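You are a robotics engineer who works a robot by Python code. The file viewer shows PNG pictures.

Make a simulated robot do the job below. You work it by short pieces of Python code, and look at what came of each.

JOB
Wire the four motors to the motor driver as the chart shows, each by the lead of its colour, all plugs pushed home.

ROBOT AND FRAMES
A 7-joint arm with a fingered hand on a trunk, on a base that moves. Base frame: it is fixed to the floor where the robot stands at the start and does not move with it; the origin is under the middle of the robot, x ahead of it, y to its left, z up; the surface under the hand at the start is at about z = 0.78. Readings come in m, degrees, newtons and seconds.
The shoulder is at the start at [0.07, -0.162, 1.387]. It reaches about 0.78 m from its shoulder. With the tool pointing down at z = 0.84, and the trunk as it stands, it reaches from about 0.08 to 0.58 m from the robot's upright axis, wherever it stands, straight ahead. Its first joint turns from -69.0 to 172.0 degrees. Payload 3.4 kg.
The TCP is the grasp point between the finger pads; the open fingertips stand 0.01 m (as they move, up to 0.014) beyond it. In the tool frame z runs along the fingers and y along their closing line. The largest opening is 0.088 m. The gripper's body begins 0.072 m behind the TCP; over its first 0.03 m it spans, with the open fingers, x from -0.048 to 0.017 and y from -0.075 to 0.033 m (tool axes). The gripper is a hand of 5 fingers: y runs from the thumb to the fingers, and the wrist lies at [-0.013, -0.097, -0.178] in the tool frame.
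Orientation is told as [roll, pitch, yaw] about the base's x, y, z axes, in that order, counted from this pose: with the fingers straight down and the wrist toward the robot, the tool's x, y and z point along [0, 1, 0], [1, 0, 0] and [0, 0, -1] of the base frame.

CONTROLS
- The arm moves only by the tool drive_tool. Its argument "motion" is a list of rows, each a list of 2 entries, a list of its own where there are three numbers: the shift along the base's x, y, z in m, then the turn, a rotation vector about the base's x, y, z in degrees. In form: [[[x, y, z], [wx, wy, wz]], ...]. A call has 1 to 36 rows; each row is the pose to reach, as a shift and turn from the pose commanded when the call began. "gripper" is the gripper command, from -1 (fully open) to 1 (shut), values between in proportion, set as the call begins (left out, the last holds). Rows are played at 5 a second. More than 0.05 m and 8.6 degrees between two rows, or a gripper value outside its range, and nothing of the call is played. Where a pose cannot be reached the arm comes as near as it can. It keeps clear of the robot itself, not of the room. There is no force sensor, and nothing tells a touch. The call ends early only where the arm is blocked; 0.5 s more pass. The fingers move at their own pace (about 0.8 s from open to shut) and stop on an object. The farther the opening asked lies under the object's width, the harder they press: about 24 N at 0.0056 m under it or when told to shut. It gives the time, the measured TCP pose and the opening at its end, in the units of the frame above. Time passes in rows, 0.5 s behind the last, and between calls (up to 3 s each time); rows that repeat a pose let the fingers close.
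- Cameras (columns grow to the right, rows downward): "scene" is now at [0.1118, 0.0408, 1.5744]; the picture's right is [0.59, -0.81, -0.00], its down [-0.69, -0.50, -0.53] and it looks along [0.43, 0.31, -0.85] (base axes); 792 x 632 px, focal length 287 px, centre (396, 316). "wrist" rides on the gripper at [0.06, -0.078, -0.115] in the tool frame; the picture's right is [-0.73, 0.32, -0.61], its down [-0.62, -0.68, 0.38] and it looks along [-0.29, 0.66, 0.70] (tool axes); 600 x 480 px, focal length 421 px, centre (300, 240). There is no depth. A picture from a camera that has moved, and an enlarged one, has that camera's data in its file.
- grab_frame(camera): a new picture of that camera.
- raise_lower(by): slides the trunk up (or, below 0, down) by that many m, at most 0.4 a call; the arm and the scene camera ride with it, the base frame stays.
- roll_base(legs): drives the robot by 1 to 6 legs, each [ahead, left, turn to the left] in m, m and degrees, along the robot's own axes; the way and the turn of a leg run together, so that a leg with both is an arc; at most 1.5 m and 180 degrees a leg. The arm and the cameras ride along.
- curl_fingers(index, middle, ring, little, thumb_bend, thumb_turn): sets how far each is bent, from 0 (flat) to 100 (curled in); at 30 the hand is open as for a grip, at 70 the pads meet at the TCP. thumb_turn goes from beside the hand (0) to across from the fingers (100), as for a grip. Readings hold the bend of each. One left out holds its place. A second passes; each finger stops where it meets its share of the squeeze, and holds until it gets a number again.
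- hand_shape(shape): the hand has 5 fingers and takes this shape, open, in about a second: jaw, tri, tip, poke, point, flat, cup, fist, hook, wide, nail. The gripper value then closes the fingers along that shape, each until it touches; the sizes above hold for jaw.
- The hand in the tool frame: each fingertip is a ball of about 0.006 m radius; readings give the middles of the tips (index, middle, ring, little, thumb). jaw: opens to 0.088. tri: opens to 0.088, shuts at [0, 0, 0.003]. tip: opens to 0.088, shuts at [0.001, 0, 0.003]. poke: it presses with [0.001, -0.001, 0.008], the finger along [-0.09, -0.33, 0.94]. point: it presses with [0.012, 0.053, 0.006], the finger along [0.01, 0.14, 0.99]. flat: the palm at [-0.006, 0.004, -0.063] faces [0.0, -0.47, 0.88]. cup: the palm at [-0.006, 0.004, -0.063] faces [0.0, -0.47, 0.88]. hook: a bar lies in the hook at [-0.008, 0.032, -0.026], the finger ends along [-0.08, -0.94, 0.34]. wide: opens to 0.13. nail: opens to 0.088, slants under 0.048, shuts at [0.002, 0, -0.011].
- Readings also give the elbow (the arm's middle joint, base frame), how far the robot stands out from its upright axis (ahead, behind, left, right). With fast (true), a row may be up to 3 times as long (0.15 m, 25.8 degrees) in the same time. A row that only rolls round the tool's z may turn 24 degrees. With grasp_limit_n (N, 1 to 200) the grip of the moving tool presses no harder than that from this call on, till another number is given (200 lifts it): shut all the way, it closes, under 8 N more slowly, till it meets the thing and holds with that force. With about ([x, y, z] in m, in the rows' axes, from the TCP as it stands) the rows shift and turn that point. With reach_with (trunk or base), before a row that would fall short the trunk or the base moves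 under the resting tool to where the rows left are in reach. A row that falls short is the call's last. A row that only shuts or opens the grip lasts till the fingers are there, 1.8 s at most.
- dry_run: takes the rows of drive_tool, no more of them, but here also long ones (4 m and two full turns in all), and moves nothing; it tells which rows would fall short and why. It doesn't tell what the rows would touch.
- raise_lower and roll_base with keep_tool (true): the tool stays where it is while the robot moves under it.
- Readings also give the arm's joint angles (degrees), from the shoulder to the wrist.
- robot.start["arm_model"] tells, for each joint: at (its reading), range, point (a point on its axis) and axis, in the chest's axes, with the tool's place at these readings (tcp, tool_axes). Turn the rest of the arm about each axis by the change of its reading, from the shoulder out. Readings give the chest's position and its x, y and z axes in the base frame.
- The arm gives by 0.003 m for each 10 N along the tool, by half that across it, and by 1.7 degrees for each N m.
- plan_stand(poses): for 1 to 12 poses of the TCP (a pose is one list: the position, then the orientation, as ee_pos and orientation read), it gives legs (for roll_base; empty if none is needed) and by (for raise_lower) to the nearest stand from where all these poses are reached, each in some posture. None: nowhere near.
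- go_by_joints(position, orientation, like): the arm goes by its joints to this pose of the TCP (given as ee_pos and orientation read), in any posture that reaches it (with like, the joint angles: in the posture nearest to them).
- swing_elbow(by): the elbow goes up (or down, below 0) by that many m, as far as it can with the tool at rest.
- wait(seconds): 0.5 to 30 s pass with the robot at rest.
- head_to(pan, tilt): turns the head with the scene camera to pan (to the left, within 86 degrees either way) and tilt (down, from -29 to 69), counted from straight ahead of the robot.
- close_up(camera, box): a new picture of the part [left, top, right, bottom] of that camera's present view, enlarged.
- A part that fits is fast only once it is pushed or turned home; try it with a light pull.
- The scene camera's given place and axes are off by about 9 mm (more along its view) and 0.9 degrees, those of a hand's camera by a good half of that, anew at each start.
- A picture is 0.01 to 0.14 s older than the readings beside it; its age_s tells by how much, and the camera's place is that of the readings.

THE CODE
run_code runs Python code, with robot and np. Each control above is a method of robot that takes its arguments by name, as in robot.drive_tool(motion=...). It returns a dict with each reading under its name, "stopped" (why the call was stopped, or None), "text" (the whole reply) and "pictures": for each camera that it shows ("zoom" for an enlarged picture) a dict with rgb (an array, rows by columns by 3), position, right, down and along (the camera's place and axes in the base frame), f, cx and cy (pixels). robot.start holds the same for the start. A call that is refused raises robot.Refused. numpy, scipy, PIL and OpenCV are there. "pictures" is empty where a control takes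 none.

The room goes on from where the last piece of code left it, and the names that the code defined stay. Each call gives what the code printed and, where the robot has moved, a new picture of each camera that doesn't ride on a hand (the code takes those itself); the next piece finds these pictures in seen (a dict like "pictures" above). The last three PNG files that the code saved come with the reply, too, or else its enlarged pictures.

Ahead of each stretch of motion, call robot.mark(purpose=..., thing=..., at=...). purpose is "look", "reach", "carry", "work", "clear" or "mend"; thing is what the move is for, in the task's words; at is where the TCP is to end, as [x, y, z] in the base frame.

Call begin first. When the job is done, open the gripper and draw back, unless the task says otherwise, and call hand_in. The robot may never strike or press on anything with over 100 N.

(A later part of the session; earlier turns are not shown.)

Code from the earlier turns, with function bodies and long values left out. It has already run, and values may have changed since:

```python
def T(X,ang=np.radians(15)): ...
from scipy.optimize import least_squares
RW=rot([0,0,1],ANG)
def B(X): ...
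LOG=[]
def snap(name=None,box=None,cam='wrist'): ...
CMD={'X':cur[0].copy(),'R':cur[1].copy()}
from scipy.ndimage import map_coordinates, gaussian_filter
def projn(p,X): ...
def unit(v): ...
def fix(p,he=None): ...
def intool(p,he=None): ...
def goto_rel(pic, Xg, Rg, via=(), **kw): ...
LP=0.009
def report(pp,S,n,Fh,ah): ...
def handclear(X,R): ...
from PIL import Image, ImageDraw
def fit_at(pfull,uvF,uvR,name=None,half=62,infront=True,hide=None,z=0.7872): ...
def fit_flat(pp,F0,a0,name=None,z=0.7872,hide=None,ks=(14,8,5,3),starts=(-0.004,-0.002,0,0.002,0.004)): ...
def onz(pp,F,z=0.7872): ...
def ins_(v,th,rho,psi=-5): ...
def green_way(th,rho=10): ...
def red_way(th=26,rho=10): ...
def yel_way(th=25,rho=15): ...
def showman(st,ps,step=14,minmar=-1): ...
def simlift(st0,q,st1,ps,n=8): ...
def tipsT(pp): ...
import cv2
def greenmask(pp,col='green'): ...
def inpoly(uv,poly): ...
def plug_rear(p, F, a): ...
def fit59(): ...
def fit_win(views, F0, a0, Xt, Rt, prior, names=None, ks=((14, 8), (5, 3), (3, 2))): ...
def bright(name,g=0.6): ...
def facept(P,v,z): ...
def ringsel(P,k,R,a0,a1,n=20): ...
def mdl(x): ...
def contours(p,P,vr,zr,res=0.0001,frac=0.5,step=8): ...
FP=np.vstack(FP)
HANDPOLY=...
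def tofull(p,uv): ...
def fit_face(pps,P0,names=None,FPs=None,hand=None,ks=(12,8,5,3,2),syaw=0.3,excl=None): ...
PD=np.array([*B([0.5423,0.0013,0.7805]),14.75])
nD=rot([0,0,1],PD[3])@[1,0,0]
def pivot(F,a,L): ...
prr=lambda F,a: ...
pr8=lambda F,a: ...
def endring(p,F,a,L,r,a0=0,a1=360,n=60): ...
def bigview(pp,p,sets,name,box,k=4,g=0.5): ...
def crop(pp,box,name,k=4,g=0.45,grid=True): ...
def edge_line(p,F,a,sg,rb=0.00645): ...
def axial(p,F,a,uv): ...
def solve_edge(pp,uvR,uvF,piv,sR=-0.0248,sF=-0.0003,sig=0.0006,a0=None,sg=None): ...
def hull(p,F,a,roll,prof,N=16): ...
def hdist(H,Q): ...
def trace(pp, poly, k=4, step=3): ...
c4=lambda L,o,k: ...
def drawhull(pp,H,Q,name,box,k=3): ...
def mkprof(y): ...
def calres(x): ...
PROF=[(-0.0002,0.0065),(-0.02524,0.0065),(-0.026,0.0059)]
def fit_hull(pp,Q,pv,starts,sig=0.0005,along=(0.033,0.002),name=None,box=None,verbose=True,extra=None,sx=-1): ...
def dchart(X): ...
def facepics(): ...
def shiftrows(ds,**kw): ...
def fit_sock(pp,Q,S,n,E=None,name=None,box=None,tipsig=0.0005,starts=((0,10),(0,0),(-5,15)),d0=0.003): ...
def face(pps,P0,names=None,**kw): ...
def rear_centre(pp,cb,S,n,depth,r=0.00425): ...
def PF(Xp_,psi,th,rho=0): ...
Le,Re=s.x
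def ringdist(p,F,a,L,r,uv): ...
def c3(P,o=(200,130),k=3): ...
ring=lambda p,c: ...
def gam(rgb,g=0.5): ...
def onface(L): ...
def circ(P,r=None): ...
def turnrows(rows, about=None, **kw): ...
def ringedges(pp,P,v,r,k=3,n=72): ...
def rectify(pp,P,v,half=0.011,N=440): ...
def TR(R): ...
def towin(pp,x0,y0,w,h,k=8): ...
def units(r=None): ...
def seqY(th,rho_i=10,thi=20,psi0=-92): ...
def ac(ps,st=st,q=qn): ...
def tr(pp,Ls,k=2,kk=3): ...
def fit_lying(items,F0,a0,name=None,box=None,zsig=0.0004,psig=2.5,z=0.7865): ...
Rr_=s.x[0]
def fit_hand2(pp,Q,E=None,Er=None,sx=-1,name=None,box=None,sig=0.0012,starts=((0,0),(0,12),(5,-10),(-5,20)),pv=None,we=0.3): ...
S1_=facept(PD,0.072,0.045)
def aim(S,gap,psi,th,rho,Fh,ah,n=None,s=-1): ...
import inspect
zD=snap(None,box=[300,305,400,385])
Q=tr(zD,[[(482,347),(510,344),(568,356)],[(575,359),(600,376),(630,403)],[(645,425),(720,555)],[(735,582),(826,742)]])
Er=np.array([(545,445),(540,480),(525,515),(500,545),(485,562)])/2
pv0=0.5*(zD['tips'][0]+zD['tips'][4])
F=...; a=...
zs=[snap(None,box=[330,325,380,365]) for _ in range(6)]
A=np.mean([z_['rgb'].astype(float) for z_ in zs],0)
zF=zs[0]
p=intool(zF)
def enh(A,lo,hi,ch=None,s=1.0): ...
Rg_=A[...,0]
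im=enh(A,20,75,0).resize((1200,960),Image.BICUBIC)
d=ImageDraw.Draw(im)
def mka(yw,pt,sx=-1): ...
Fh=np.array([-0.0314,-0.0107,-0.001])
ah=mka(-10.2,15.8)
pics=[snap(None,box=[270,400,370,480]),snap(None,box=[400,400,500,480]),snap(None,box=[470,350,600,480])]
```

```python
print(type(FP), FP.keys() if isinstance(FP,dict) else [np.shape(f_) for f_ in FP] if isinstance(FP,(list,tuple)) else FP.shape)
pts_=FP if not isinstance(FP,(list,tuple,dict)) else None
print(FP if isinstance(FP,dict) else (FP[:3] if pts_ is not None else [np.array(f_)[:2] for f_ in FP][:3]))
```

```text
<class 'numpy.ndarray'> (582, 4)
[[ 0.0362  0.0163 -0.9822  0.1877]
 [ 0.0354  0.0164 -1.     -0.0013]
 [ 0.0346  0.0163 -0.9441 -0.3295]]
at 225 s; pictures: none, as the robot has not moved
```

```python
print(FP[:,0].min(),FP[:,0].max(),FP[:,1].min(),FP[:,1].max())
def showface(pp,P,name,extra=()):
    p=fix(pp); im=gam(pp['rgb']).resize((1200,960),Image.BICUBIC); d=ImageDraw.Draw(im)
    X=facept(P,FP[:,0],FP[:,1]); 
    for u,v in projn(p,X)*2: d.ellipse([u-2,v-2,u+2,v+2],fill='cyan')
    for vv in (0.072,0.024,-0.024,-0.072):
        t=np.linspace(0,2*np.pi,40)
        for rr_ in (0.003,0.0075):
            for u,v in projn(p,facept(P,vv+rr_*np.cos(t),0.045+rr_*np.sin(t)))*2: d.ellipse([u-1.5,v-1.5,u+1.5,v+1.5],fill='red')
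    for u,v in projn(p,facept(P,np.linspace(-0.1,0.11,200),np.zeros(200)))*2: d.ellipse([u-1.5,v-1.5,u+1.5,v+1.5],fill='lime')
    for X in extra:
        for u,v in projn(p,np.array(X))*2: d.ellipse([u-1.5,v-1.5,u+1.5,v+1.5],fill='yellow')
    im.save(name)
zG=snap(None,box=[270,300,495,480]); showface(zG,PD,'f0.png')
# older pictures in which the M1 label is seen
for i,p_ in enumerate(LOG):
    if p_['cam']!='wrist': continue
    try: uv=projn(fix(p_),facept(PD,np.array([0.066,0.072]),np.array([0.065,0.045])))
    except Exception as e: continue
    h_,w_=p_['rgb'].shape[:2]
    if (uv[:,0]>0).all() and (uv[:,0]<w_).all() and (uv[:,1]>0).all() and (uv[:,1]<h_).all(): print(i,round(p_['f']),T(p_['tcp']).round(3),uv.round().tolist())
```

```text
-0.08065052637843662 0.08065052637843662 0.008484568928182125 0.05365052637843662
137 421 [ 0.474 -0.05   0.862] [[372.0, 243.0], [347.0, 251.0]]
143 421 [ 0.475 -0.05   0.862] [[371.0, 242.0], [346.0, 250.0]]
144 696 [ 0.475 -0.05   0.862] [[326.0, 86.0], [285.0, 100.0]]
145 1804 [ 0.475 -0.05   0.862] [[431.0, 95.0], [325.0, 130.0]]
160 421 [ 0.489 -0.028  0.827] [[387.0, 222.0], [353.0, 222.0]]
164 1262 [ 0.489 -0.028  0.827] [[441.0, 126.0], [339.0, 126.0]]
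165 421 [ 0.5   -0.008  0.945] [[220.0, 317.0], [200.0, 313.0]]
168 902 [ 0.5   -0.008  0.945] [[471.0, 132.0], [428.0, 123.0]]
173 421 [0.499 0.03  0.818] [[408.0, 296.0], [364.0, 294.0]]
177 421 [0.49  0.019 0.821] [[405.0, 300.0], [364.0, 298.0]]
182 421 [0.506 0.028 0.821] [[387.0, 292.0], [343.0, 287.0]]
185 2104 [0.506 0.028 0.821] [[461.0, 137.0], [242.0, 109.0]]
189 2104 [0.51  0.028 0.822] [[446.0, 112.0], [224.0, 85.0]]
193 2104 [0.518 0.028 0.822] [[427.0, 60.0], [201.0, 34.0]]
194 421 [0.518 0.028 0.822] [[380.0, 277.0], [335.0, 272.0]]
195 1262 [0.518 0.028 0.822] [[541.0, 51.0], [406.0, 36.0]]
198 421 [0.51  0.027 0.808] [[435.0, 284.0], [389.0, 282.0]]
215 421 [0.517 0.028 0.809] [[428.0, 273.0], [381.0, 271.0]]
219 421 [0.5   0.025 0.821] [[426.0, 295.0], [385.0, 298.0]]
226 421 [0.503 0.024 0.825] [[420.0, 287.0], [382.0, 294.0]]
239 1485 [0.508 0.027 0.833] [[599.0, 6.0], [468.0, 28.0]]
243 2104 [0.508 0.027 0.833] [[523.0, 133.0], [338.0, 164.0]]
245 421 [0.509 0.027 0.831] [[401.0, 287.0], [364.0, 294.0]]
249 2104 [0.509 0.027 0.831] [[530.0, 109.0], [343.0, 143.0]]
255 2104 [0.508 0.029 0.829] [[539.0, 150.0], [342.0, 170.0]]
257 1485 [0.51  0.029 0.83 ] [[597.0, 19.0], [459.0, 33.0]]
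260 2104 [0.51  0.029 0.83 ] [[520.0, 152.0], [326.0, 172.0]]
262 421 [0.51  0.029 0.83 ] [[399.0, 295.0], [360.0, 299.0]]
264 1485 [0.51  0.028 0.831] [[564.0, 37.0], [421.0, 35.0]]
267 2104 [0.51  0.028 0.831] [[474.0, 178.0], [271.0, 174.0]]
269 1485 [0.509 0.028 0.827] [[589.0, 41.0], [444.0, 38.0]]
272 2104 [0.509 0.028 0.827] [[510.0, 183.0], [303.0, 179.0]]
275 1485 [0.508 0.027 0.833] [[556.0, 39.0], [415.0, 36.0]]
278 2104 [0.508 0.027 0.833] [[463.0, 180.0], [262.0, 176.0]]
281 1485 [0.512 0.026 0.833] [[537.0, 12.0], [397.0, 11.0]]
284 2104 [0.512 0.026 0.833] [[436.0, 142.0], [237.0, 141.0]]
288 2104 [0.512 0.026 0.833] [[428.0, 145.0], [230.0, 144.0]]
290 1485 [0.504 0.024 0.833] [[555.0, 47.0], [417.0, 43.0]]
300 1804 [0.51  0.038 0.878] [[162.0, 368.0], [22.0, 394.0]]
301 421 [0.51  0.038 0.878] [[293.0, 341.0], [260.0, 347.0]]
304 421 [ 0.495 -0.001  0.837] [[407.0, 274.0], [374.0, 280.0]]
313 421 [0.496 0.078 0.811] [[473.0, 402.0], [418.0, 395.0]]
317 421 [0.497 0.077 0.811] [[474.0, 401.0], [418.0, 394.0]]
322 421 [0.498 0.077 0.813] [[463.0, 397.0], [409.0, 391.0]]
325 421 [0.502 0.077 0.777] [[579.0, 415.0], [501.0, 395.0]]
330 421 [0.503 0.078 0.776] [[582.0, 415.0], [503.0, 395.0]]
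333 421 [0.495 0.08  0.816] [[452.0, 449.0], [398.0, 437.0]]
335 1122 [0.495 0.08  0.816] [[573.0, 398.0], [428.0, 367.0]]
348 1122 [0.495 0.08  0.816] [[487.0, 398.0], [341.0, 367.0]]
at 225 s; pictures: f0.png
```

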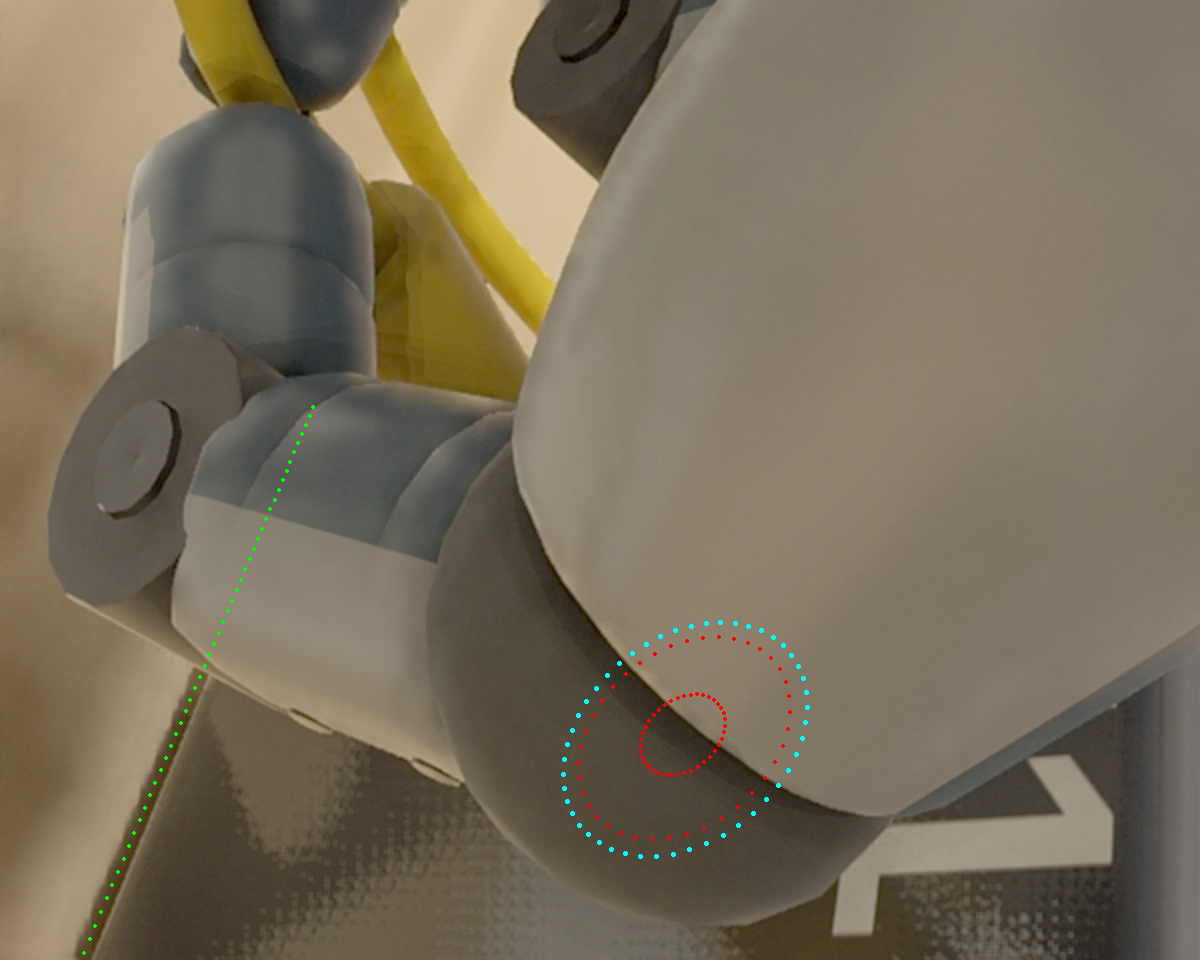

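```python
def rectface(pp,P,v0,z0,half=0.022,N=440):
    p=fix(pp); g=np.linspace(half,-half,N)
    X=facept(P,(v0+g)[None,:]+0*g[:,None],(z0+g)[:,None]+0*g[None,:])
    uv=projn(p,X.reshape(-1,3)).reshape(N,N,2).astype(np.float32)
    im=gam(cv2.remap(pp['rgb'],uv[...,0],uv[...,1],cv2.INTER_CUBIC)); return im
ids=[144,145,164,168,300,304]
W_=Image.new('RGB',(1320,880))
for k,i in enumerate(ids): W_.paste(rectface(LOG[i],PD,0.072,0.055),((k%3)*440,(k//3)*440))
W_.save('r1.png')
rectface(zG,PD,0.072,0.055).save('r2.png')
```

```text
at 225 s; pictures: r1.png, r2.png
```

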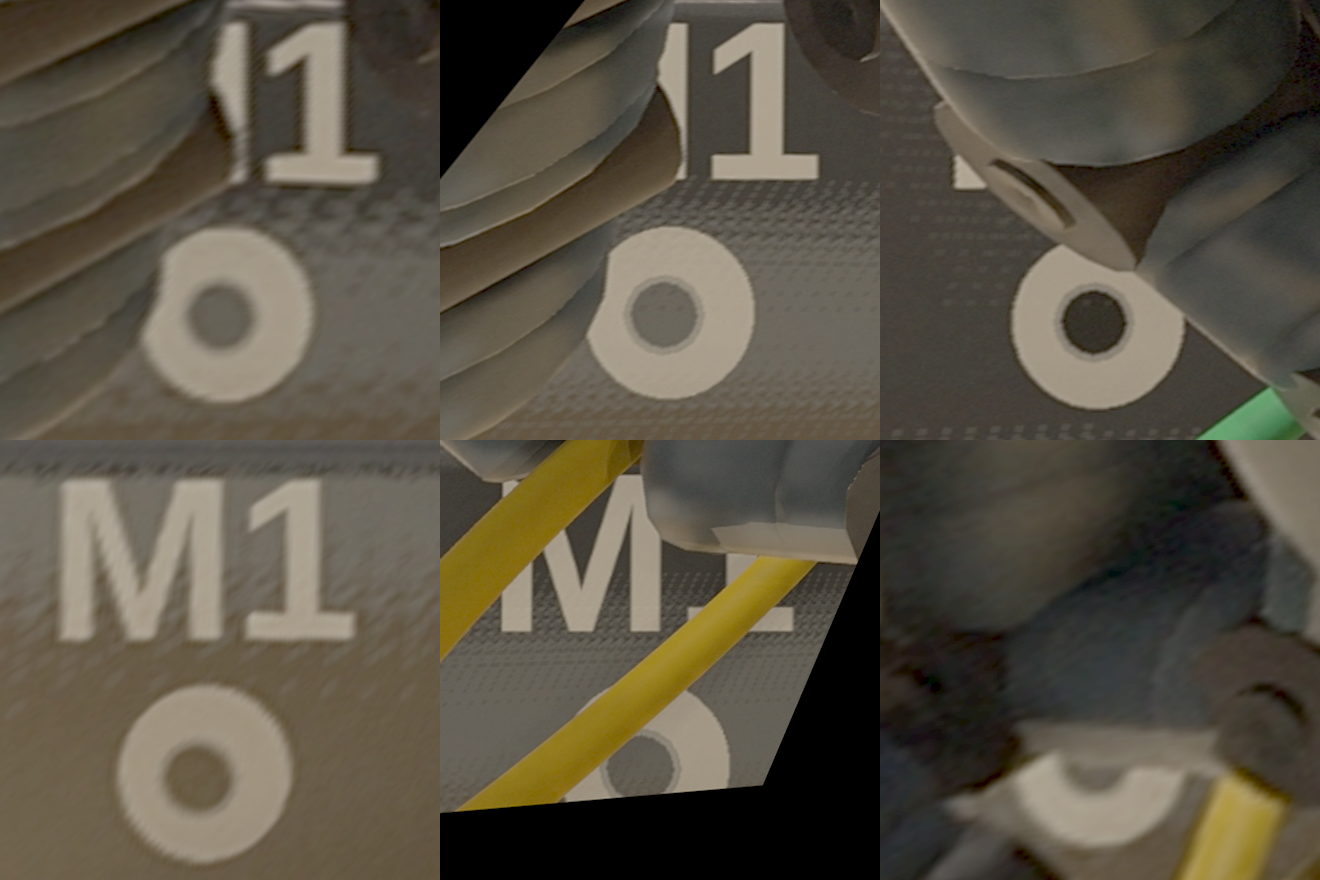

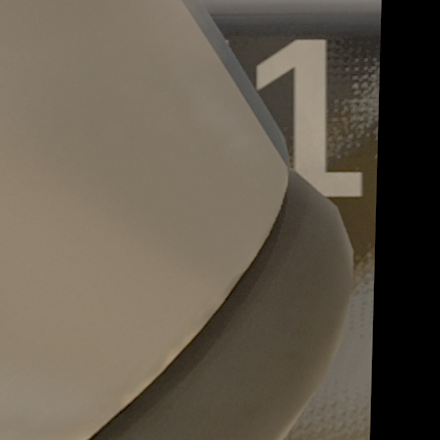

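```python
S1a=S1_+B([-0.0005,0.0005,-0.0005])
Xg,Rg=aim(S1a,0.003,10.5,17,8,Fh,ah)
aw=T(Rg@ah); print(T(Xg),np.degrees(np.arctan2(aw[1],aw[0])),np.degrees(np.arcsin(aw[2])),handclear(T(Xg),RW.T@Rg))
r=goto_rel(zG,Xg,Rg,dl=0.004,da=4)
zH=snap(None,box=[300,305,400,385]); gam(zH['rgb']).resize((1200,960),Image.LANCZOS).save('zH.png')
zI=snap(None,box=[270,300,495,480]); rectface(zI,PD,0.072,0.055).save('r2.png')
print(r['fingertips']); report(zH,S1a,nD,Fh,ah)
print('diff',np.abs(zH['rgb'].astype(float)-zD['rgb']).mean())
```

```text
[0.4987 0.0802 0.8165] 0.2691937643699556 -0.4964937942061103 {'cam': 39, 'bar': 63, 'little': 19, 'palm': 13, 'fing': 21}
t 226.1 stopped None tcp(T) [0.4987 0.0773 0.8175] ori [-17.4, -7.9, 115.7] w 0.0 q [50.4, 52.3, -79.3, 99.6, 36.5, -29.8, 10.9]
   elbow(T) [ 0.493  -0.2931  1.0644] base [0.0981, -0.2015, 64.7] chest z 1.1938 bend [76.0, 98.0, 95.0, 100.0, 50.0, 100.0]
[[0.004, 0.0025, -0.0102], [-0.0075, -0.0018, -0.0469], [-0.0201, -0.007, -0.0463], [-0.03, -0.0069, -0.0564], [0.0013, -0.0111, -0.012]]
pin tip vs socket mm: along -2.7 left -0.7 up 0.9 | axis yaw 0.6 pitch -0.1
diff 9.016604166666667
at 226 s; pictures: scene, zH.png, r2.png
```

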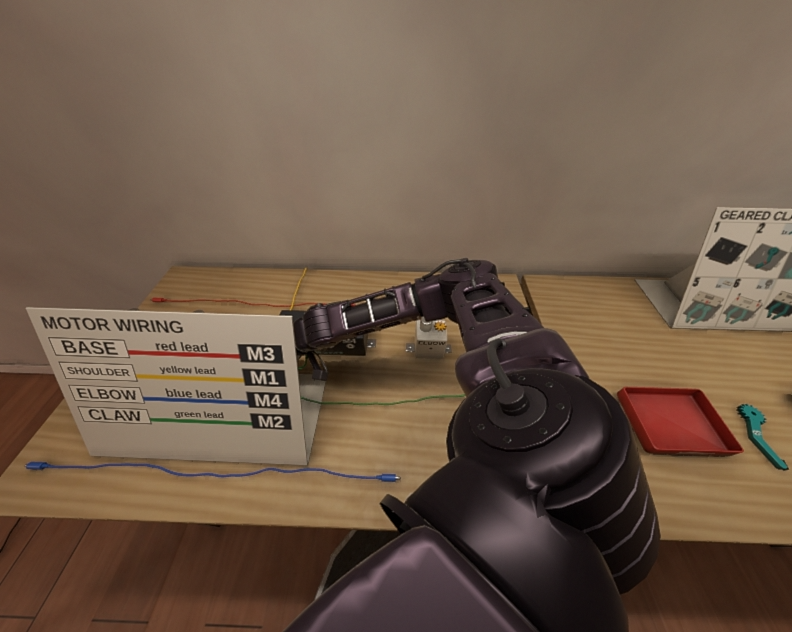

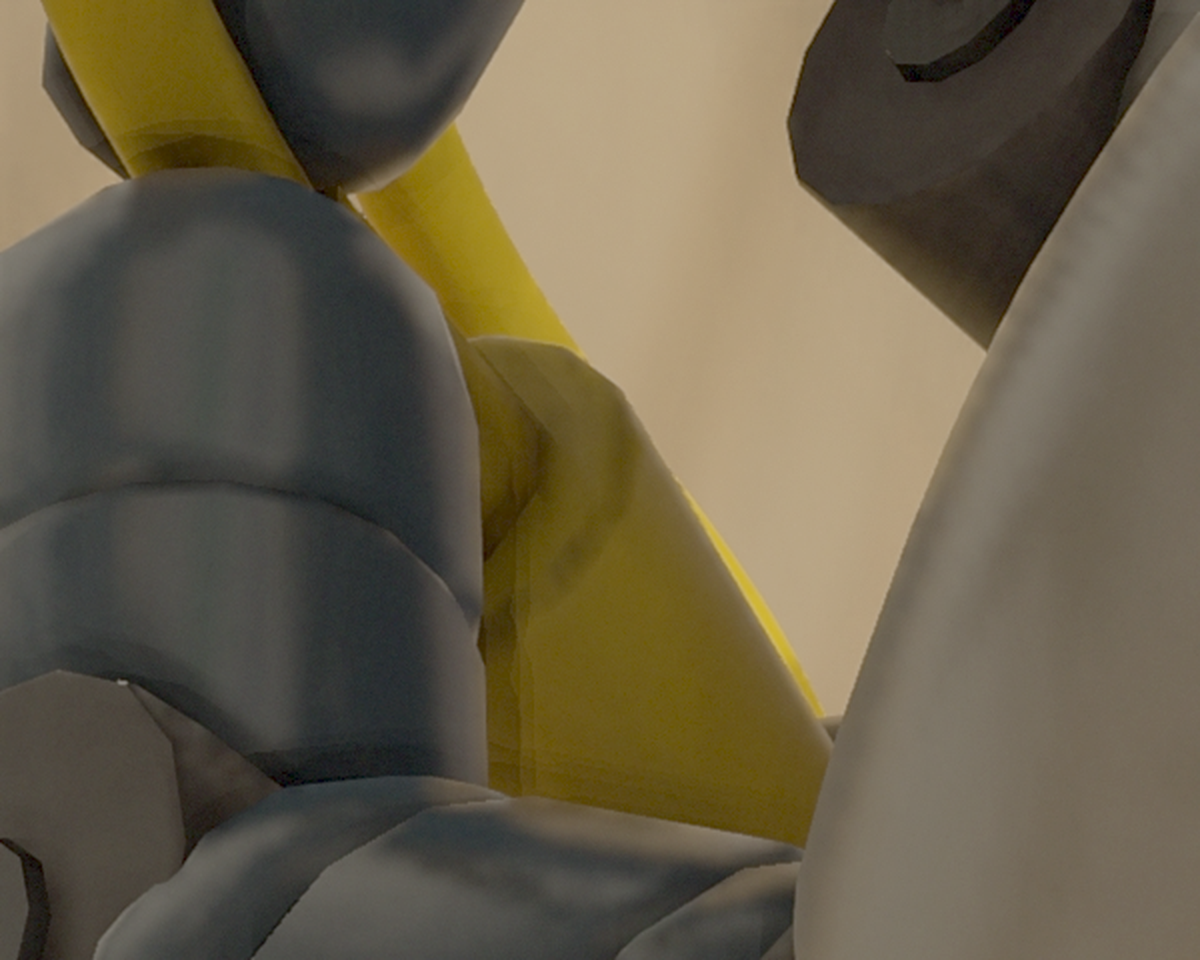

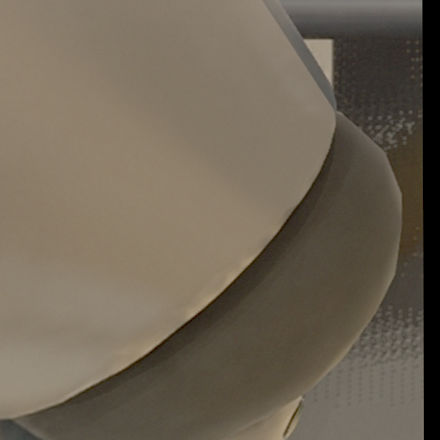

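```python
REF=np.array(robot.grab_frame(camera='scene')['pictures']['scene']['position'])
robot.mark(purpose='work',thing='yellow lead plug into driver socket M1',at=[float(v) for v in CMD['X']+B([0.018,0,0])])
r=shiftrows([[0.0015,0.0002,-0.0009],[0.003,0.0002,-0.0009],[0.0045,0.0002,-0.0009],[0.0058,0.0002,-0.0009]])
zJ=snap(None,box=[300,305,400,385]); gam(zJ['rgb']).resize((1200,960),Image.LANCZOS).save('zJ.png')
zK=snap(None,box=[270,300,495,480]); rectface(zK,PD,0.072,0.055).save('r2.png')
print(r['fingertips'],units(r)); report(zJ,S1a+B([0,-0.0005,0]),nD,Fh,ah)
```

```text
t 227.5 stopped None tcp(T) [0.5019 0.0784 0.8171] ori [-17.3, -7.9, 115.8] w 0.0 q [51.1, 52.3, -79.9, 98.6, 38.0, -28.8, 9.7]
   elbow(T) [ 0.492  -0.2893  1.0646] base [0.0981, -0.2015, 64.7] chest z 1.1933 bend [76.0, 98.0, 94.0, 100.0, 50.0, 100.0]
[[0.0044, 0.0022, -0.0101], [-0.0075, -0.0018, -0.0469], [-0.021, -0.0071, -0.0448], [-0.03, -0.0069, -0.0564], [0.0013, -0.0111, -0.012]] [-1.5 -0.2  0.1]
pin tip vs socket mm: along 0.2 left 0.2 up 1.4 | axis yaw 0.8 pitch -0.2
at 228 s; pictures: scene, zJ.png, r2.png
```

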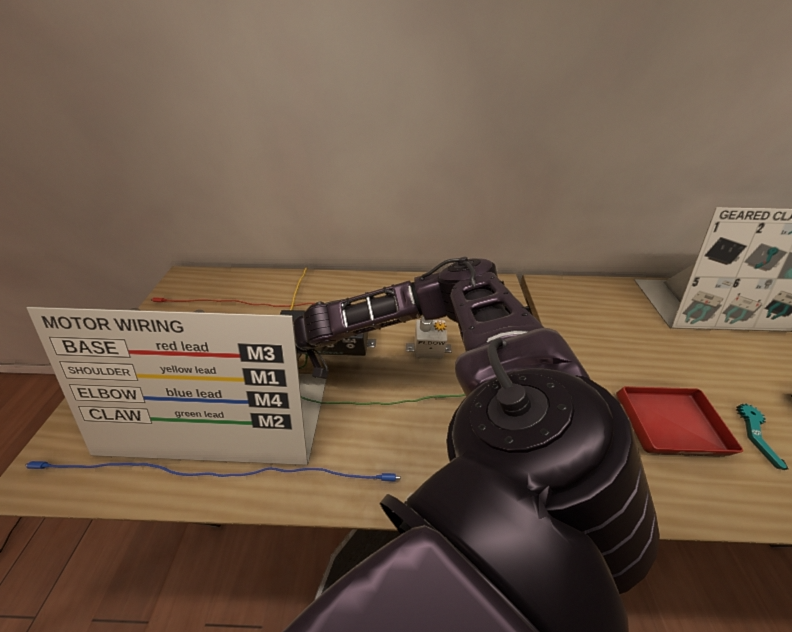

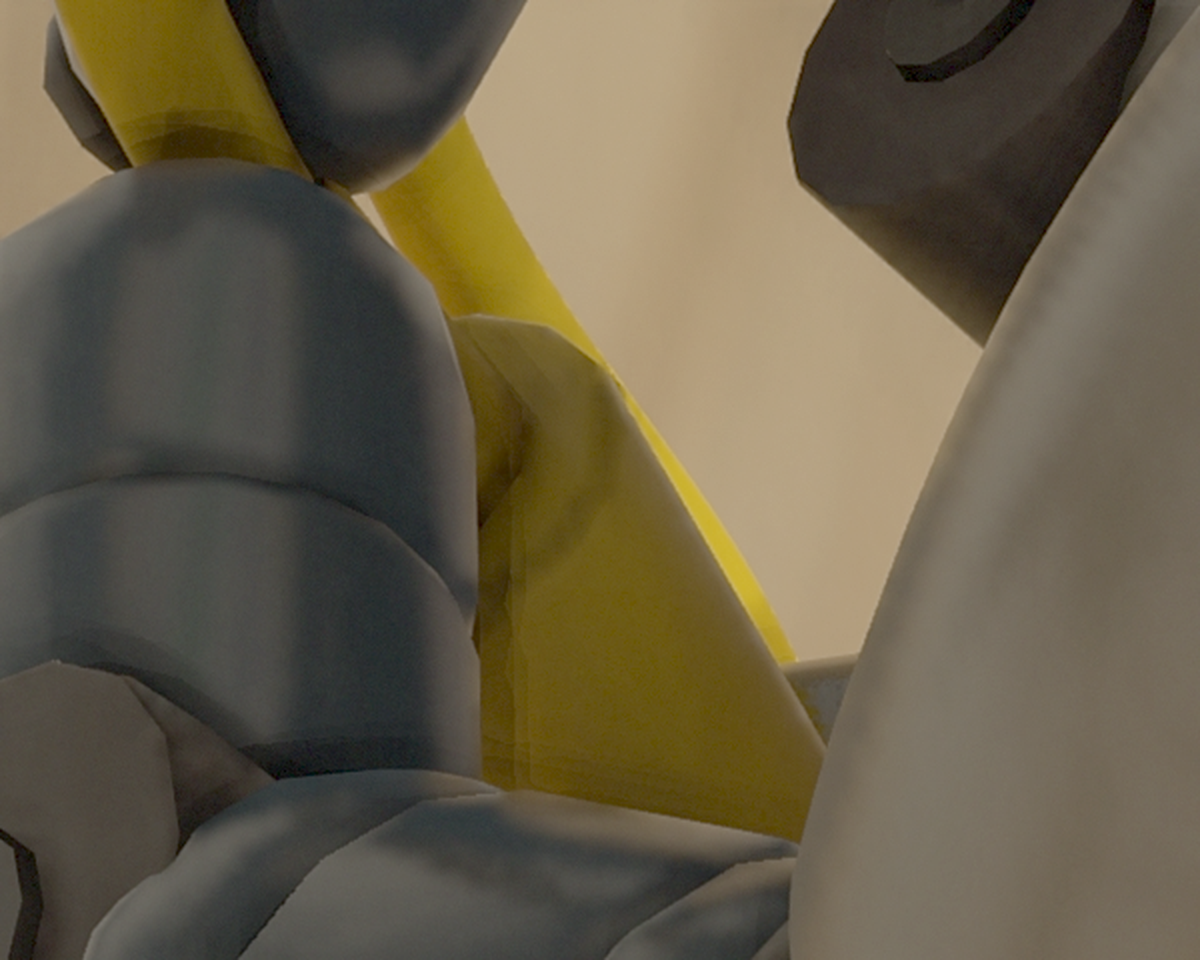

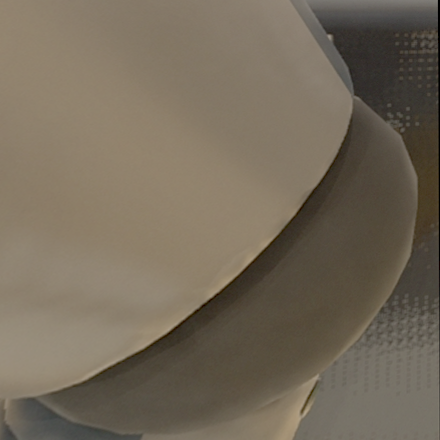

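```python
sD=snap(None,cam='scene',box=[285,335,345,383]); 
im=gam(sD['rgb'],0.55); d=ImageDraw.Draw(im)
print(projn(sD,np.array([S1_,S1_-0.035*nD,facept(PD,0.024,0.045)])))
im.save('sD.png')
```

```text
[[121.3367 104.6345]
 [ 68.6971 269.7848]
 [384.2241 112.4755]]
at 228 s; pictures: sD.png
```

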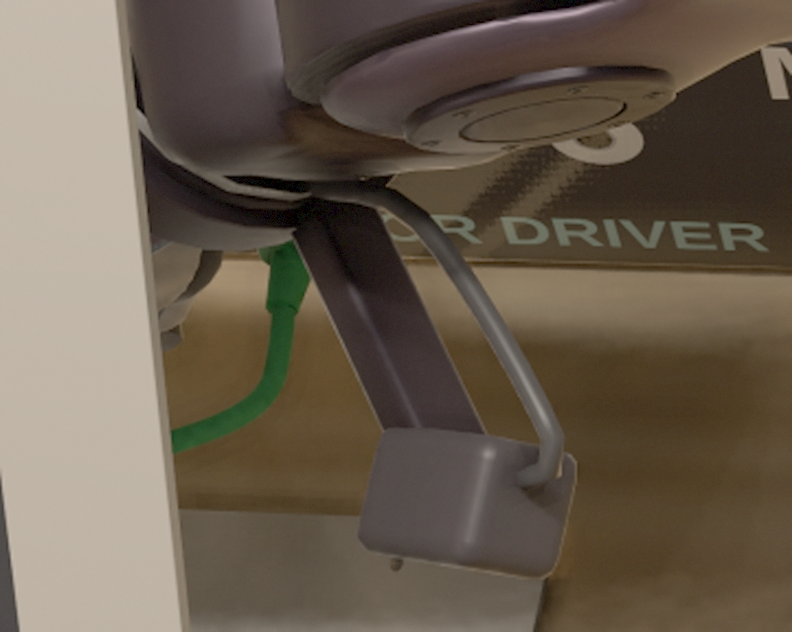

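```python
for i in range(312,len(LOG)): print(i,LOG[i]['cam'],round(LOG[i]['f']),T(LOG[i]['tcp']).round(4),round(LOG[i]['cx']),round(LOG[i]['cy']))
```

```text
312 wrist 2525 [0.5367 0.1703 0.8574] 30 -330
313 wrist 421 [0.4958 0.0775 0.8108] 300 240
314 wrist 2525 [0.4958 0.0775 0.8108] 30 -330
315 wrist 1804 [0.4958 0.0775 0.8108] 364 -549
316 wrist 2104 [0.4958 0.0775 0.8108] -50 -720
317 wrist 421 [0.4967 0.0774 0.8113] 300 240
318 wrist 2525 [0.4967 0.0774 0.8113] 30 -330
319 wrist 2525 [0.4967 0.0774 0.8113] 30 -330
320 wrist 2104 [0.4967 0.0774 0.8113] 350 -50
321 scene 2268 [0.4967 0.0774 0.8113] 1154 561
322 wrist 421 [0.4982 0.0768 0.8134] 300 240
323 wrist 2525 [0.4982 0.0768 0.8134] 30 -330
324 wrist 1578 [0.4982 0.0768 0.8134] 225 -38
325 wrist 421 [0.5017 0.0775 0.7773] 300 240
326 wrist 2104 [0.5017 0.0775 0.7773] 125 -175
327 wrist 2295 [0.5032 0.0785 0.7765] 82 -246
328 wrist 2295 [0.5032 0.0785 0.7765] 82 -246
329 wrist 2295 [0.5031 0.0785 0.7765] 82 -246
330 wrist 421 [0.5031 0.0785 0.7765] 300 240
331 scene 287 [0.5031 0.0785 0.7765] 396 316
332 wrist 1122 [0.5031 0.0785 0.7765] 167 -27
333 wrist 421 [0.4952 0.0801 0.816 ] 300 240
334 wrist 1122 [0.4952 0.0801 0.816 ] 167 -27
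335 wrist 1122 [0.4952 0.0801 0.816 ] 167 -160
336 scene 1512 [0.4952 0.0801 0.816 ] 744 137
337 wrist 2525 [0.4952 0.0801 0.816 ] 0 -390
338 wrist 2525 [0.4952 0.0801 0.816 ] 180 -30
339 wrist 5050 [0.4952 0.0801 0.816 ] -360 -1020
340 wrist 5050 [0.4952 0.0801 0.816 ] -360 -1020
341 wrist 5050 [0.4952 0.0801 0.816 ] -360 -1020
342 wrist 5050 [0.4952 0.0801 0.816 ] -360 -1020
343 wrist 5050 [0.4952 0.0801 0.816 ] -360 -1020
344 wrist 5050 [0.4952 0.0801 0.816 ] -360 -1020
345 wrist 2525 [0.4952 0.0801 0.816 ] 180 -960
346 wrist 2525 [0.4952 0.0801 0.816 ] -600 -960
347 wrist 1554 [0.4952 0.0801 0.816 ] -508 -406
348 wrist 1122 [0.4952 0.0801 0.816 ] 80 -160
349 wrist 2525 [0.4987 0.0773 0.8175] 0 -390
350 wrist 1122 [0.4987 0.0773 0.8175] 80 -160
351 wrist 2525 [0.5019 0.0784 0.8171] 0 -390
352 wrist 1122 [0.5019 0.0784 0.8171] 80 -160
353 scene 3780 [0.5019 0.0784 0.8171] 1462 -250
at 228 s; pictures: none, as the robot has not moved
```

```python
def warpwin(pp,box=(335,330,375,370),k=16):
    g=np.arange((box[2]-box[0])*k)/k; U_,V_=np.meshgrid(box[0]+g,box[1]+g)
    s_=pp['f']/420.83; u=(U_-300)*s_+pp['cx']; v=(V_-240)*s_+pp['cy']
    return cv2.remap(pp['rgb'].astype(np.float32),u.astype(np.float32)-0.5,v.astype(np.float32)-0.5,cv2.INTER_CUBIC)
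zs2=[snap(None,box=[330,325,380,365]) for _ in range(6)]
A0=np.mean([warpwin(LOG[i]) for i in (329,)],0); A1=np.mean([warpwin(z_) for z_ in zs],0); A2=np.mean([warpwin(z_) for z_ in zs2],0)
W_=Image.new('RGB',(1280,1280))
for k,A_ in enumerate((A0,A1,A2)):
    G=gaussian_filter(A_[...,0],1.5); lo,hi=np.percentile(G[200:420,200:330],[3,97]); print(lo,hi)
    W_.paste(Image.fromarray(np.clip((G-lo*0.9)/(hi*1.1-lo*0.9)*255,0,255).astype(np.uint8)).convert('RGB'),((k%2)*640,(k//2)*640))
W_.paste(gam(np.clip(A0,0,255).astype(np.uint8)),(640,640))
W_.save('e1.png')
```

```text
81.32999877929687 113.68467018127441
33.31288990020752 55.740313072204565
37.14303409576416 60.262955169677724
at 228 s; pictures: e1.png
```

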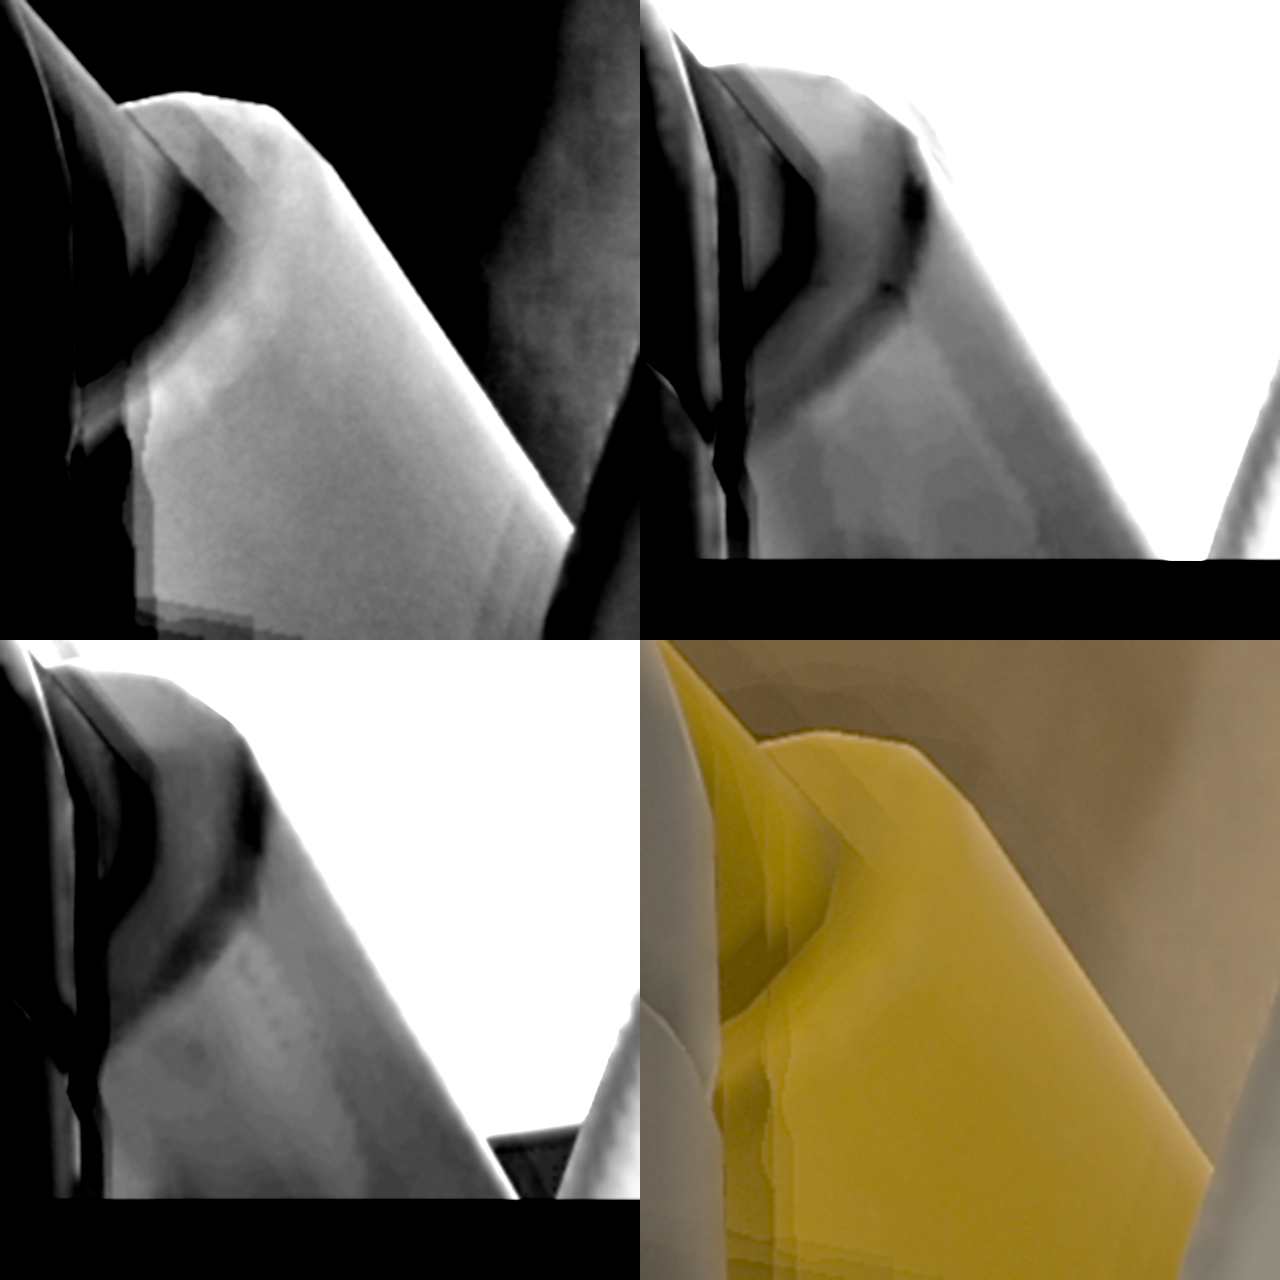

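```python
def avgpic(L):
    q=dict(L[0]); q['rgb']=np.clip(np.mean([z_['rgb'].astype(float) for z_ in L],0),0,255).astype(np.uint8); return q
def win2pic(pp,xy,box=(335,330),k=16):
    s_=pp['f']/420.83; xy=np.array(xy,float)/k+box; return (xy-[300,240])*s_+[pp['cx'],pp['cy']]
def scan(pp,polys,F0,a0,kk=3,degs=np.arange(-9,9.1,1.5)):
    p=intool(pp); Q=np.vstack([trace(pp,win2pic(pp,L),k=kk,step=2) for L in polys]); rear0=F0-0.026*a0
    v_=unit(rear0-np.array(p['position'])); e1=unit(v_-(v_@a0)*a0); e2=np.cross(a0,e1); out=[]
    for dg in degs:
        best=None
        def mk(x):
            a=unit(a0+np.tan(np.radians(dg))*e1+x[0]*e2); r_=rear0+x[1]*e2+x[2]*np.cross(e2,v_); return r_+0.026*a,a
        def res(x):
            F,a=mk(x); return hdist(hull(p,F,a,x[3],PROF),Q)
        for r1 in np.radians([0,5.6,11.2,16.9]):
            s=least_squares(res,[0,0,0,r1],x_scale=[0.02,1e-3,1e-3,0.05],loss='soft_l1',f_scale=0.5)
            if best is None or s.cost<best.cost: best=s
        F,a=mk(best.x); print('%5.1f cost %.2f'%(dg,best.cost),'yaw/pitch',np.degrees(np.arcsin(a[1:])).round(1),'roll %.1f'%(np.degrees(best.x[3])%22.5),'rear',((F-0.026*a)*1000).round(1),'tip',((F+LP*a)*1000).round(1))
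    return Q
print('table'); Q0_=scan(LOG[329],[[(135,101),(182,92),(272,106),(333,170),(565,518)]],np.array([-0.0323,-0.0123,-0.0047]),np.array([-0.9644,-0.2095,0.1616]))
print('before'); pA=avgpic(zs); Q1_=scan(pA,[[(80,66),(100,64),(193,77),(272,133),(510,550)]],Fh,ah,kk=5)
print('now'); pB=avgpic(zs2); Q2_=scan(pB,[[(55,27),(65,25),(165,38),(245,95),(510,545)]],Fh+[0.001,0,0],ah,kk=5)
```

```text
table
 -9.0 cost 13.74 yaw/pitch [-18.6   2.9] roll 15.9 rear [-6.8 -6.5 -8.9] tip [-39.9 -17.6  -7.1]
 -7.5 cost 10.65 yaw/pitch [-17.5   4. ] roll 17.0 rear [-6.9 -6.5 -8.9] tip [-40.2 -17.   -6.5]
 -6.0 cost 7.68 yaw/pitch [-16.5   5. ] roll 17.4 rear [-6.9 -6.5 -8.9] tip [-40.4 -16.5  -5.8]
 -4.5 cost 5.36 yaw/pitch [-15.4   6.1] roll 17.9 rear [-7.  -6.6 -8.9] tip [-40.5 -15.9  -5.2]
 -3.0 cost 4.06 yaw/pitch [-14.3   7.2] roll 18.2 rear [-7.1 -6.6 -9. ] tip [-40.7 -15.3  -4.6]
 -1.5 cost 4.14 yaw/pitch [-13.2   8.3] roll 17.7 rear [-7.1 -6.7 -9. ] tip [-40.8 -14.7  -3.9]
  0.0 cost 5.02 yaw/pitch [-12.1   9.3] roll 17.2 rear [-7.2 -6.7 -9. ] tip [-40.9 -14.1  -3.3]
  1.5 cost 6.22 yaw/pitch [-11.   10.4] roll 17.1 rear [-7.2 -6.7 -9. ] tip [-41.  -13.4  -2.7]
  3.0 cost 7.52 yaw/pitch [-10.   11.5] roll 16.5 rear [-7.3 -6.7 -9. ] tip [-41.  -12.8  -2. ]
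  4.5 cost 7.94 yaw/pitch [-8.8 12.5] roll 18.2 rear [-7.4 -6.8 -9. ] tip [-41.1 -12.2  -1.4]
  6.0 cost 8.45 yaw/pitch [-7.7 13.6] roll 18.8 rear [-7.4 -6.8 -9.1] tip [-41.1 -11.6  -0.8]
  7.5 cost 9.27 yaw/pitch [-6.6 14.6] roll 20.5 rear [-7.5 -6.9 -9.1] tip [-41.2 -10.9  -0.3]
  9.0 cost 10.19 yaw/pitch [-5.5 15.7] roll 21.4 rear [-7.6 -6.9 -9.1] tip [-41.2 -10.3   0.3]
before
 -9.0 cost 149.14 yaw/pitch [-17.1   9.6] roll 17.9 rear [-6.3 -5.9 -7.9] tip [-39.2 -16.1  -2. ]
 -7.5 cost 129.66 yaw/pitch [-15.9  10.6] roll 18.4 rear [-6.3 -5.9 -7.9] tip [-39.4 -15.5  -1.4]
 -6.0 cost 111.73 yaw/pitch [-14.8  11.7] roll 18.2 rear [-6.4 -5.9 -7.9] tip [-39.5 -14.9  -0.8]
 -4.5 cost 96.22 yaw/pitch [-13.6  12.7] roll 17.4 rear [-6.4 -6.  -7.9] tip [-39.6 -14.2  -0.2]
 -3.0 cost 83.73 yaw/pitch [-12.5  13.7] roll 16.6 rear [-6.5 -6.  -7.9] tip [-39.6 -13.6   0.4]
 -1.5 cost 75.58 yaw/pitch [-11.3  14.8] roll 16.0 rear [-6.6 -6.1 -7.9] tip [-39.7 -12.9   1. ]
  0.0 cost 69.22 yaw/pitch [-10.2  15.8] roll 18.1 rear [-6.6 -6.1 -8. ] tip [-39.7 -12.3   1.6]
  1.5 cost 61.17 yaw/pitch [-9.  16.8] roll 17.6 rear [-6.7 -6.2 -8. ] tip [-39.8 -11.7   2.2]
  3.0 cost 55.78 yaw/pitch [-7.9 17.8] roll 16.9 rear [-6.8 -6.2 -8. ] tip [-39.8 -11.    2.7]
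  4.5 cost 53.32 yaw/pitch [-6.7 18.8] roll 16.4 rear [-6.9 -6.3 -8. ] tip [-39.7 -10.4   3.3]
  6.0 cost 53.44 yaw/pitch [-5.5 19.8] roll 14.0 rear [-6.9 -6.3 -8. ] tip [-39.7  -9.7   3.9]
  7.5 cost 51.75 yaw/pitch [-4.4 20.8] roll 12.5 rear [-7.  -6.4 -8. ] tip [-39.6  -9.    4.4]
  9.0 cost 49.12 yaw/pitch [-3.2 21.7] roll 11.1 rear [-7.1 -6.4 -8. ] tip [-39.5  -8.3   4.9]
now
 -9.0 cost 123.45 yaw/pitch [-16.7   9.3] roll 16.7 rear [-5.2 -5.7 -8. ] tip [-38.3 -15.8  -2.3]
 -7.5 cost 108.47 yaw/pitch [-15.6  10.3] roll 16.5 rear [-5.3 -5.7 -8. ] tip [-38.4 -15.2  -1.7]
 -6.0 cost 96.27 yaw/pitch [-14.5  11.4] roll 15.0 rear [-5.4 -5.8 -8. ] tip [-38.5 -14.5  -1.1]
 -4.5 cost 86.19 yaw/pitch [-13.3  12.4] roll 14.5 rear [-5.4 -5.8 -8. ] tip [-38.6 -13.9  -0.5]
 -3.0 cost 77.86 yaw/pitch [-12.2  13.4] roll 13.2 rear [-5.5 -5.9 -8. ] tip [-38.7 -13.3   0.1]
 -1.5 cost 70.71 yaw/pitch [-11.   14.5] roll 12.8 rear [-5.5 -5.9 -8. ] tip [-38.8 -12.6   0.7]
  0.0 cost 64.58 yaw/pitch [-9.9 15.5] roll 12.2 rear [-5.6 -5.9 -8. ] tip [-38.8 -12.    1.3]
  1.5 cost 59.17 yaw/pitch [-8.7 16.5] roll 11.6 rear [-5.7 -6.  -8.1] tip [-38.8 -11.3   1.9]
  3.0 cost 55.07 yaw/pitch [-7.6 17.5] roll 11.1 rear [-5.7 -6.  -8.1] tip [-38.8 -10.6   2.5]
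  4.5 cost 49.96 yaw/pitch [-6.4 18.5] roll 12.6 rear [-5.8 -6.1 -8.1] tip [-38.7 -10.    3. ]
  6.0 cost 44.00 yaw/pitch [-5.3 19.5] roll 11.7 rear [-5.9 -6.1 -8.1] tip [-38.7  -9.3   3.6]
  7.5 cost 39.21 yaw/pitch [-4.1 20.5] roll 11.0 rear [-5.9 -6.2 -8.1] tip [-38.6  -8.7   4.1]
  9.0 cost 36.90 yaw/pitch [-3.  21.5] roll 10.5 rear [-6.  -6.2 -8.1] tip [-38.5  -8.    4.7]
at 228 s; pictures: none, as the robot has not moved
```

```python
W_=Image.new('RGB',(1280,1280))
for k,(L,box) in enumerate(((zs,(335,328,361,354)),(zs2,(333,326,359,352)))):
    A_=np.mean([warpwin(z_,box,k=24) for z_ in L],0)
    W_.paste(gam(np.clip(A_*1.6,0,255).astype(np.uint8),0.7),(0,k*640))
    G=gaussian_filter(A_[...,0]+A_[...,1],2.0); gy,gx=np.gradient(np.log(G+5)); M_=np.hypot(gx,gy)
    W_.paste(Image.fromarray(np.clip(np.sqrt(M_/0.03)*255,0,255).astype(np.uint8)).convert('RGB'),(640,k*640))
W_.save('e1.png')
```

```text
at 228 s; pictures: e1.png
```

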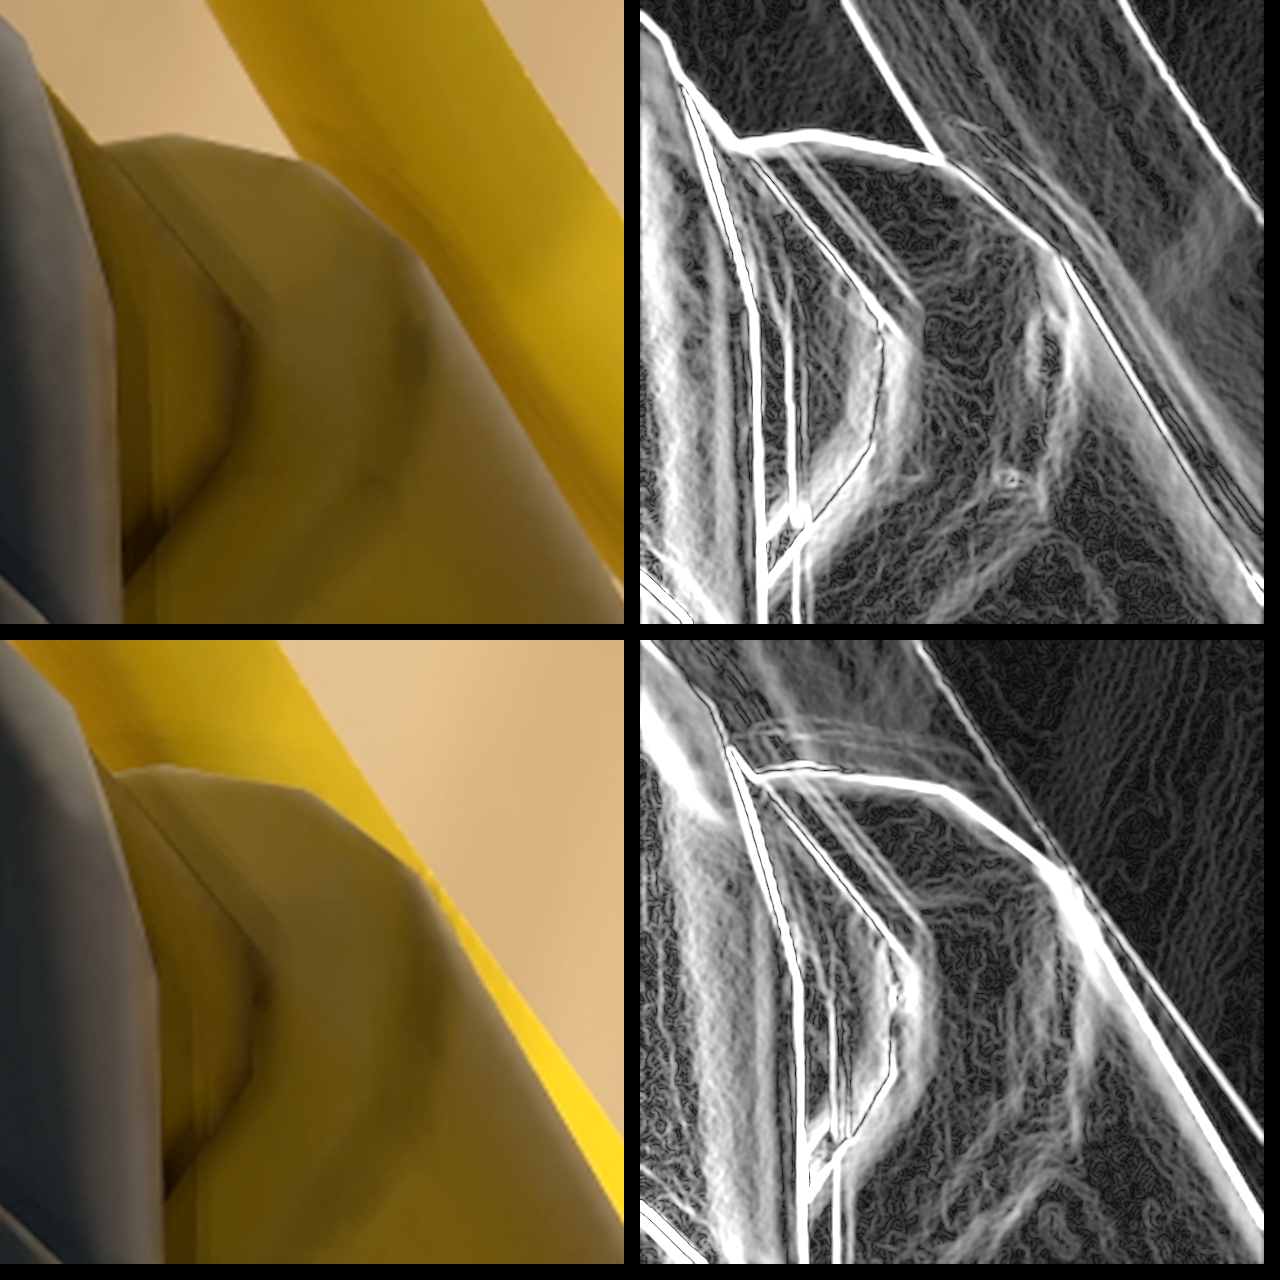

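```python
robot.mark(purpose='mend',thing='yellow lead plug into driver socket M1',at=[float(v) for v in CMD['X']+B([0.001,0.0016,-0.0017])])
r=shiftrows([[-0.0045,0,0],[-0.0045,0.0016,-0.0017]])
zL=[snap(None,box=[300,305,400,385]) for _ in range(3)]; zL=avgpic(zL); gam(zL['rgb']).resize((1200,960),Image.LANCZOS).save('zL.png')
zM=snap(None,box=[270,300,495,480]); rectface(zM,PD,0.072,0.055).save('r2.png')
print(r['fingertips'],units(r))
SK=S1_+B([-0.0012,-0.0004,0])
for F_,a_ in ((Fh+[0.001,0,0],ah),(np.array([-0.0387,-0.0133,0.0001])-LP*mka(-12.2,13.4),mka(-12.2,13.4))): report(zL,SK,nD,F_,a_)
```

```text
t 228.5 stopped None tcp(T) [0.5002 0.0813 0.8151] ori [-17.3, -7.9, 115.7] w 0.0 q [50.5, 51.7, -79.4, 98.7, 37.0, -29.5, 10.4]
   elbow(T) [ 0.4926 -0.2882  1.0609] base [0.0982, -0.2014, 64.7] chest z 1.1946 bend [76.0, 98.0, 92.0, 100.0, 50.0, 100.0]
[[0.0046, 0.0028, -0.01], [-0.0075, -0.0018, -0.0469], [-0.0215, -0.0072, -0.0416], [-0.03, -0.0069, -0.0564], [0.0013, -0.0111, -0.012]] [-0.1 -0.1  0. ]
pin tip vs socket mm: along -1.5 left 2.9 up -1.2 | axis yaw 0.6 pitch -0.2
pin tip vs socket mm: along -1.8 left 1.6 up -0.1 | axis yaw -1.7 pitch 1.8
at 228 s; pictures: scene, zL.png, r2.png
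```

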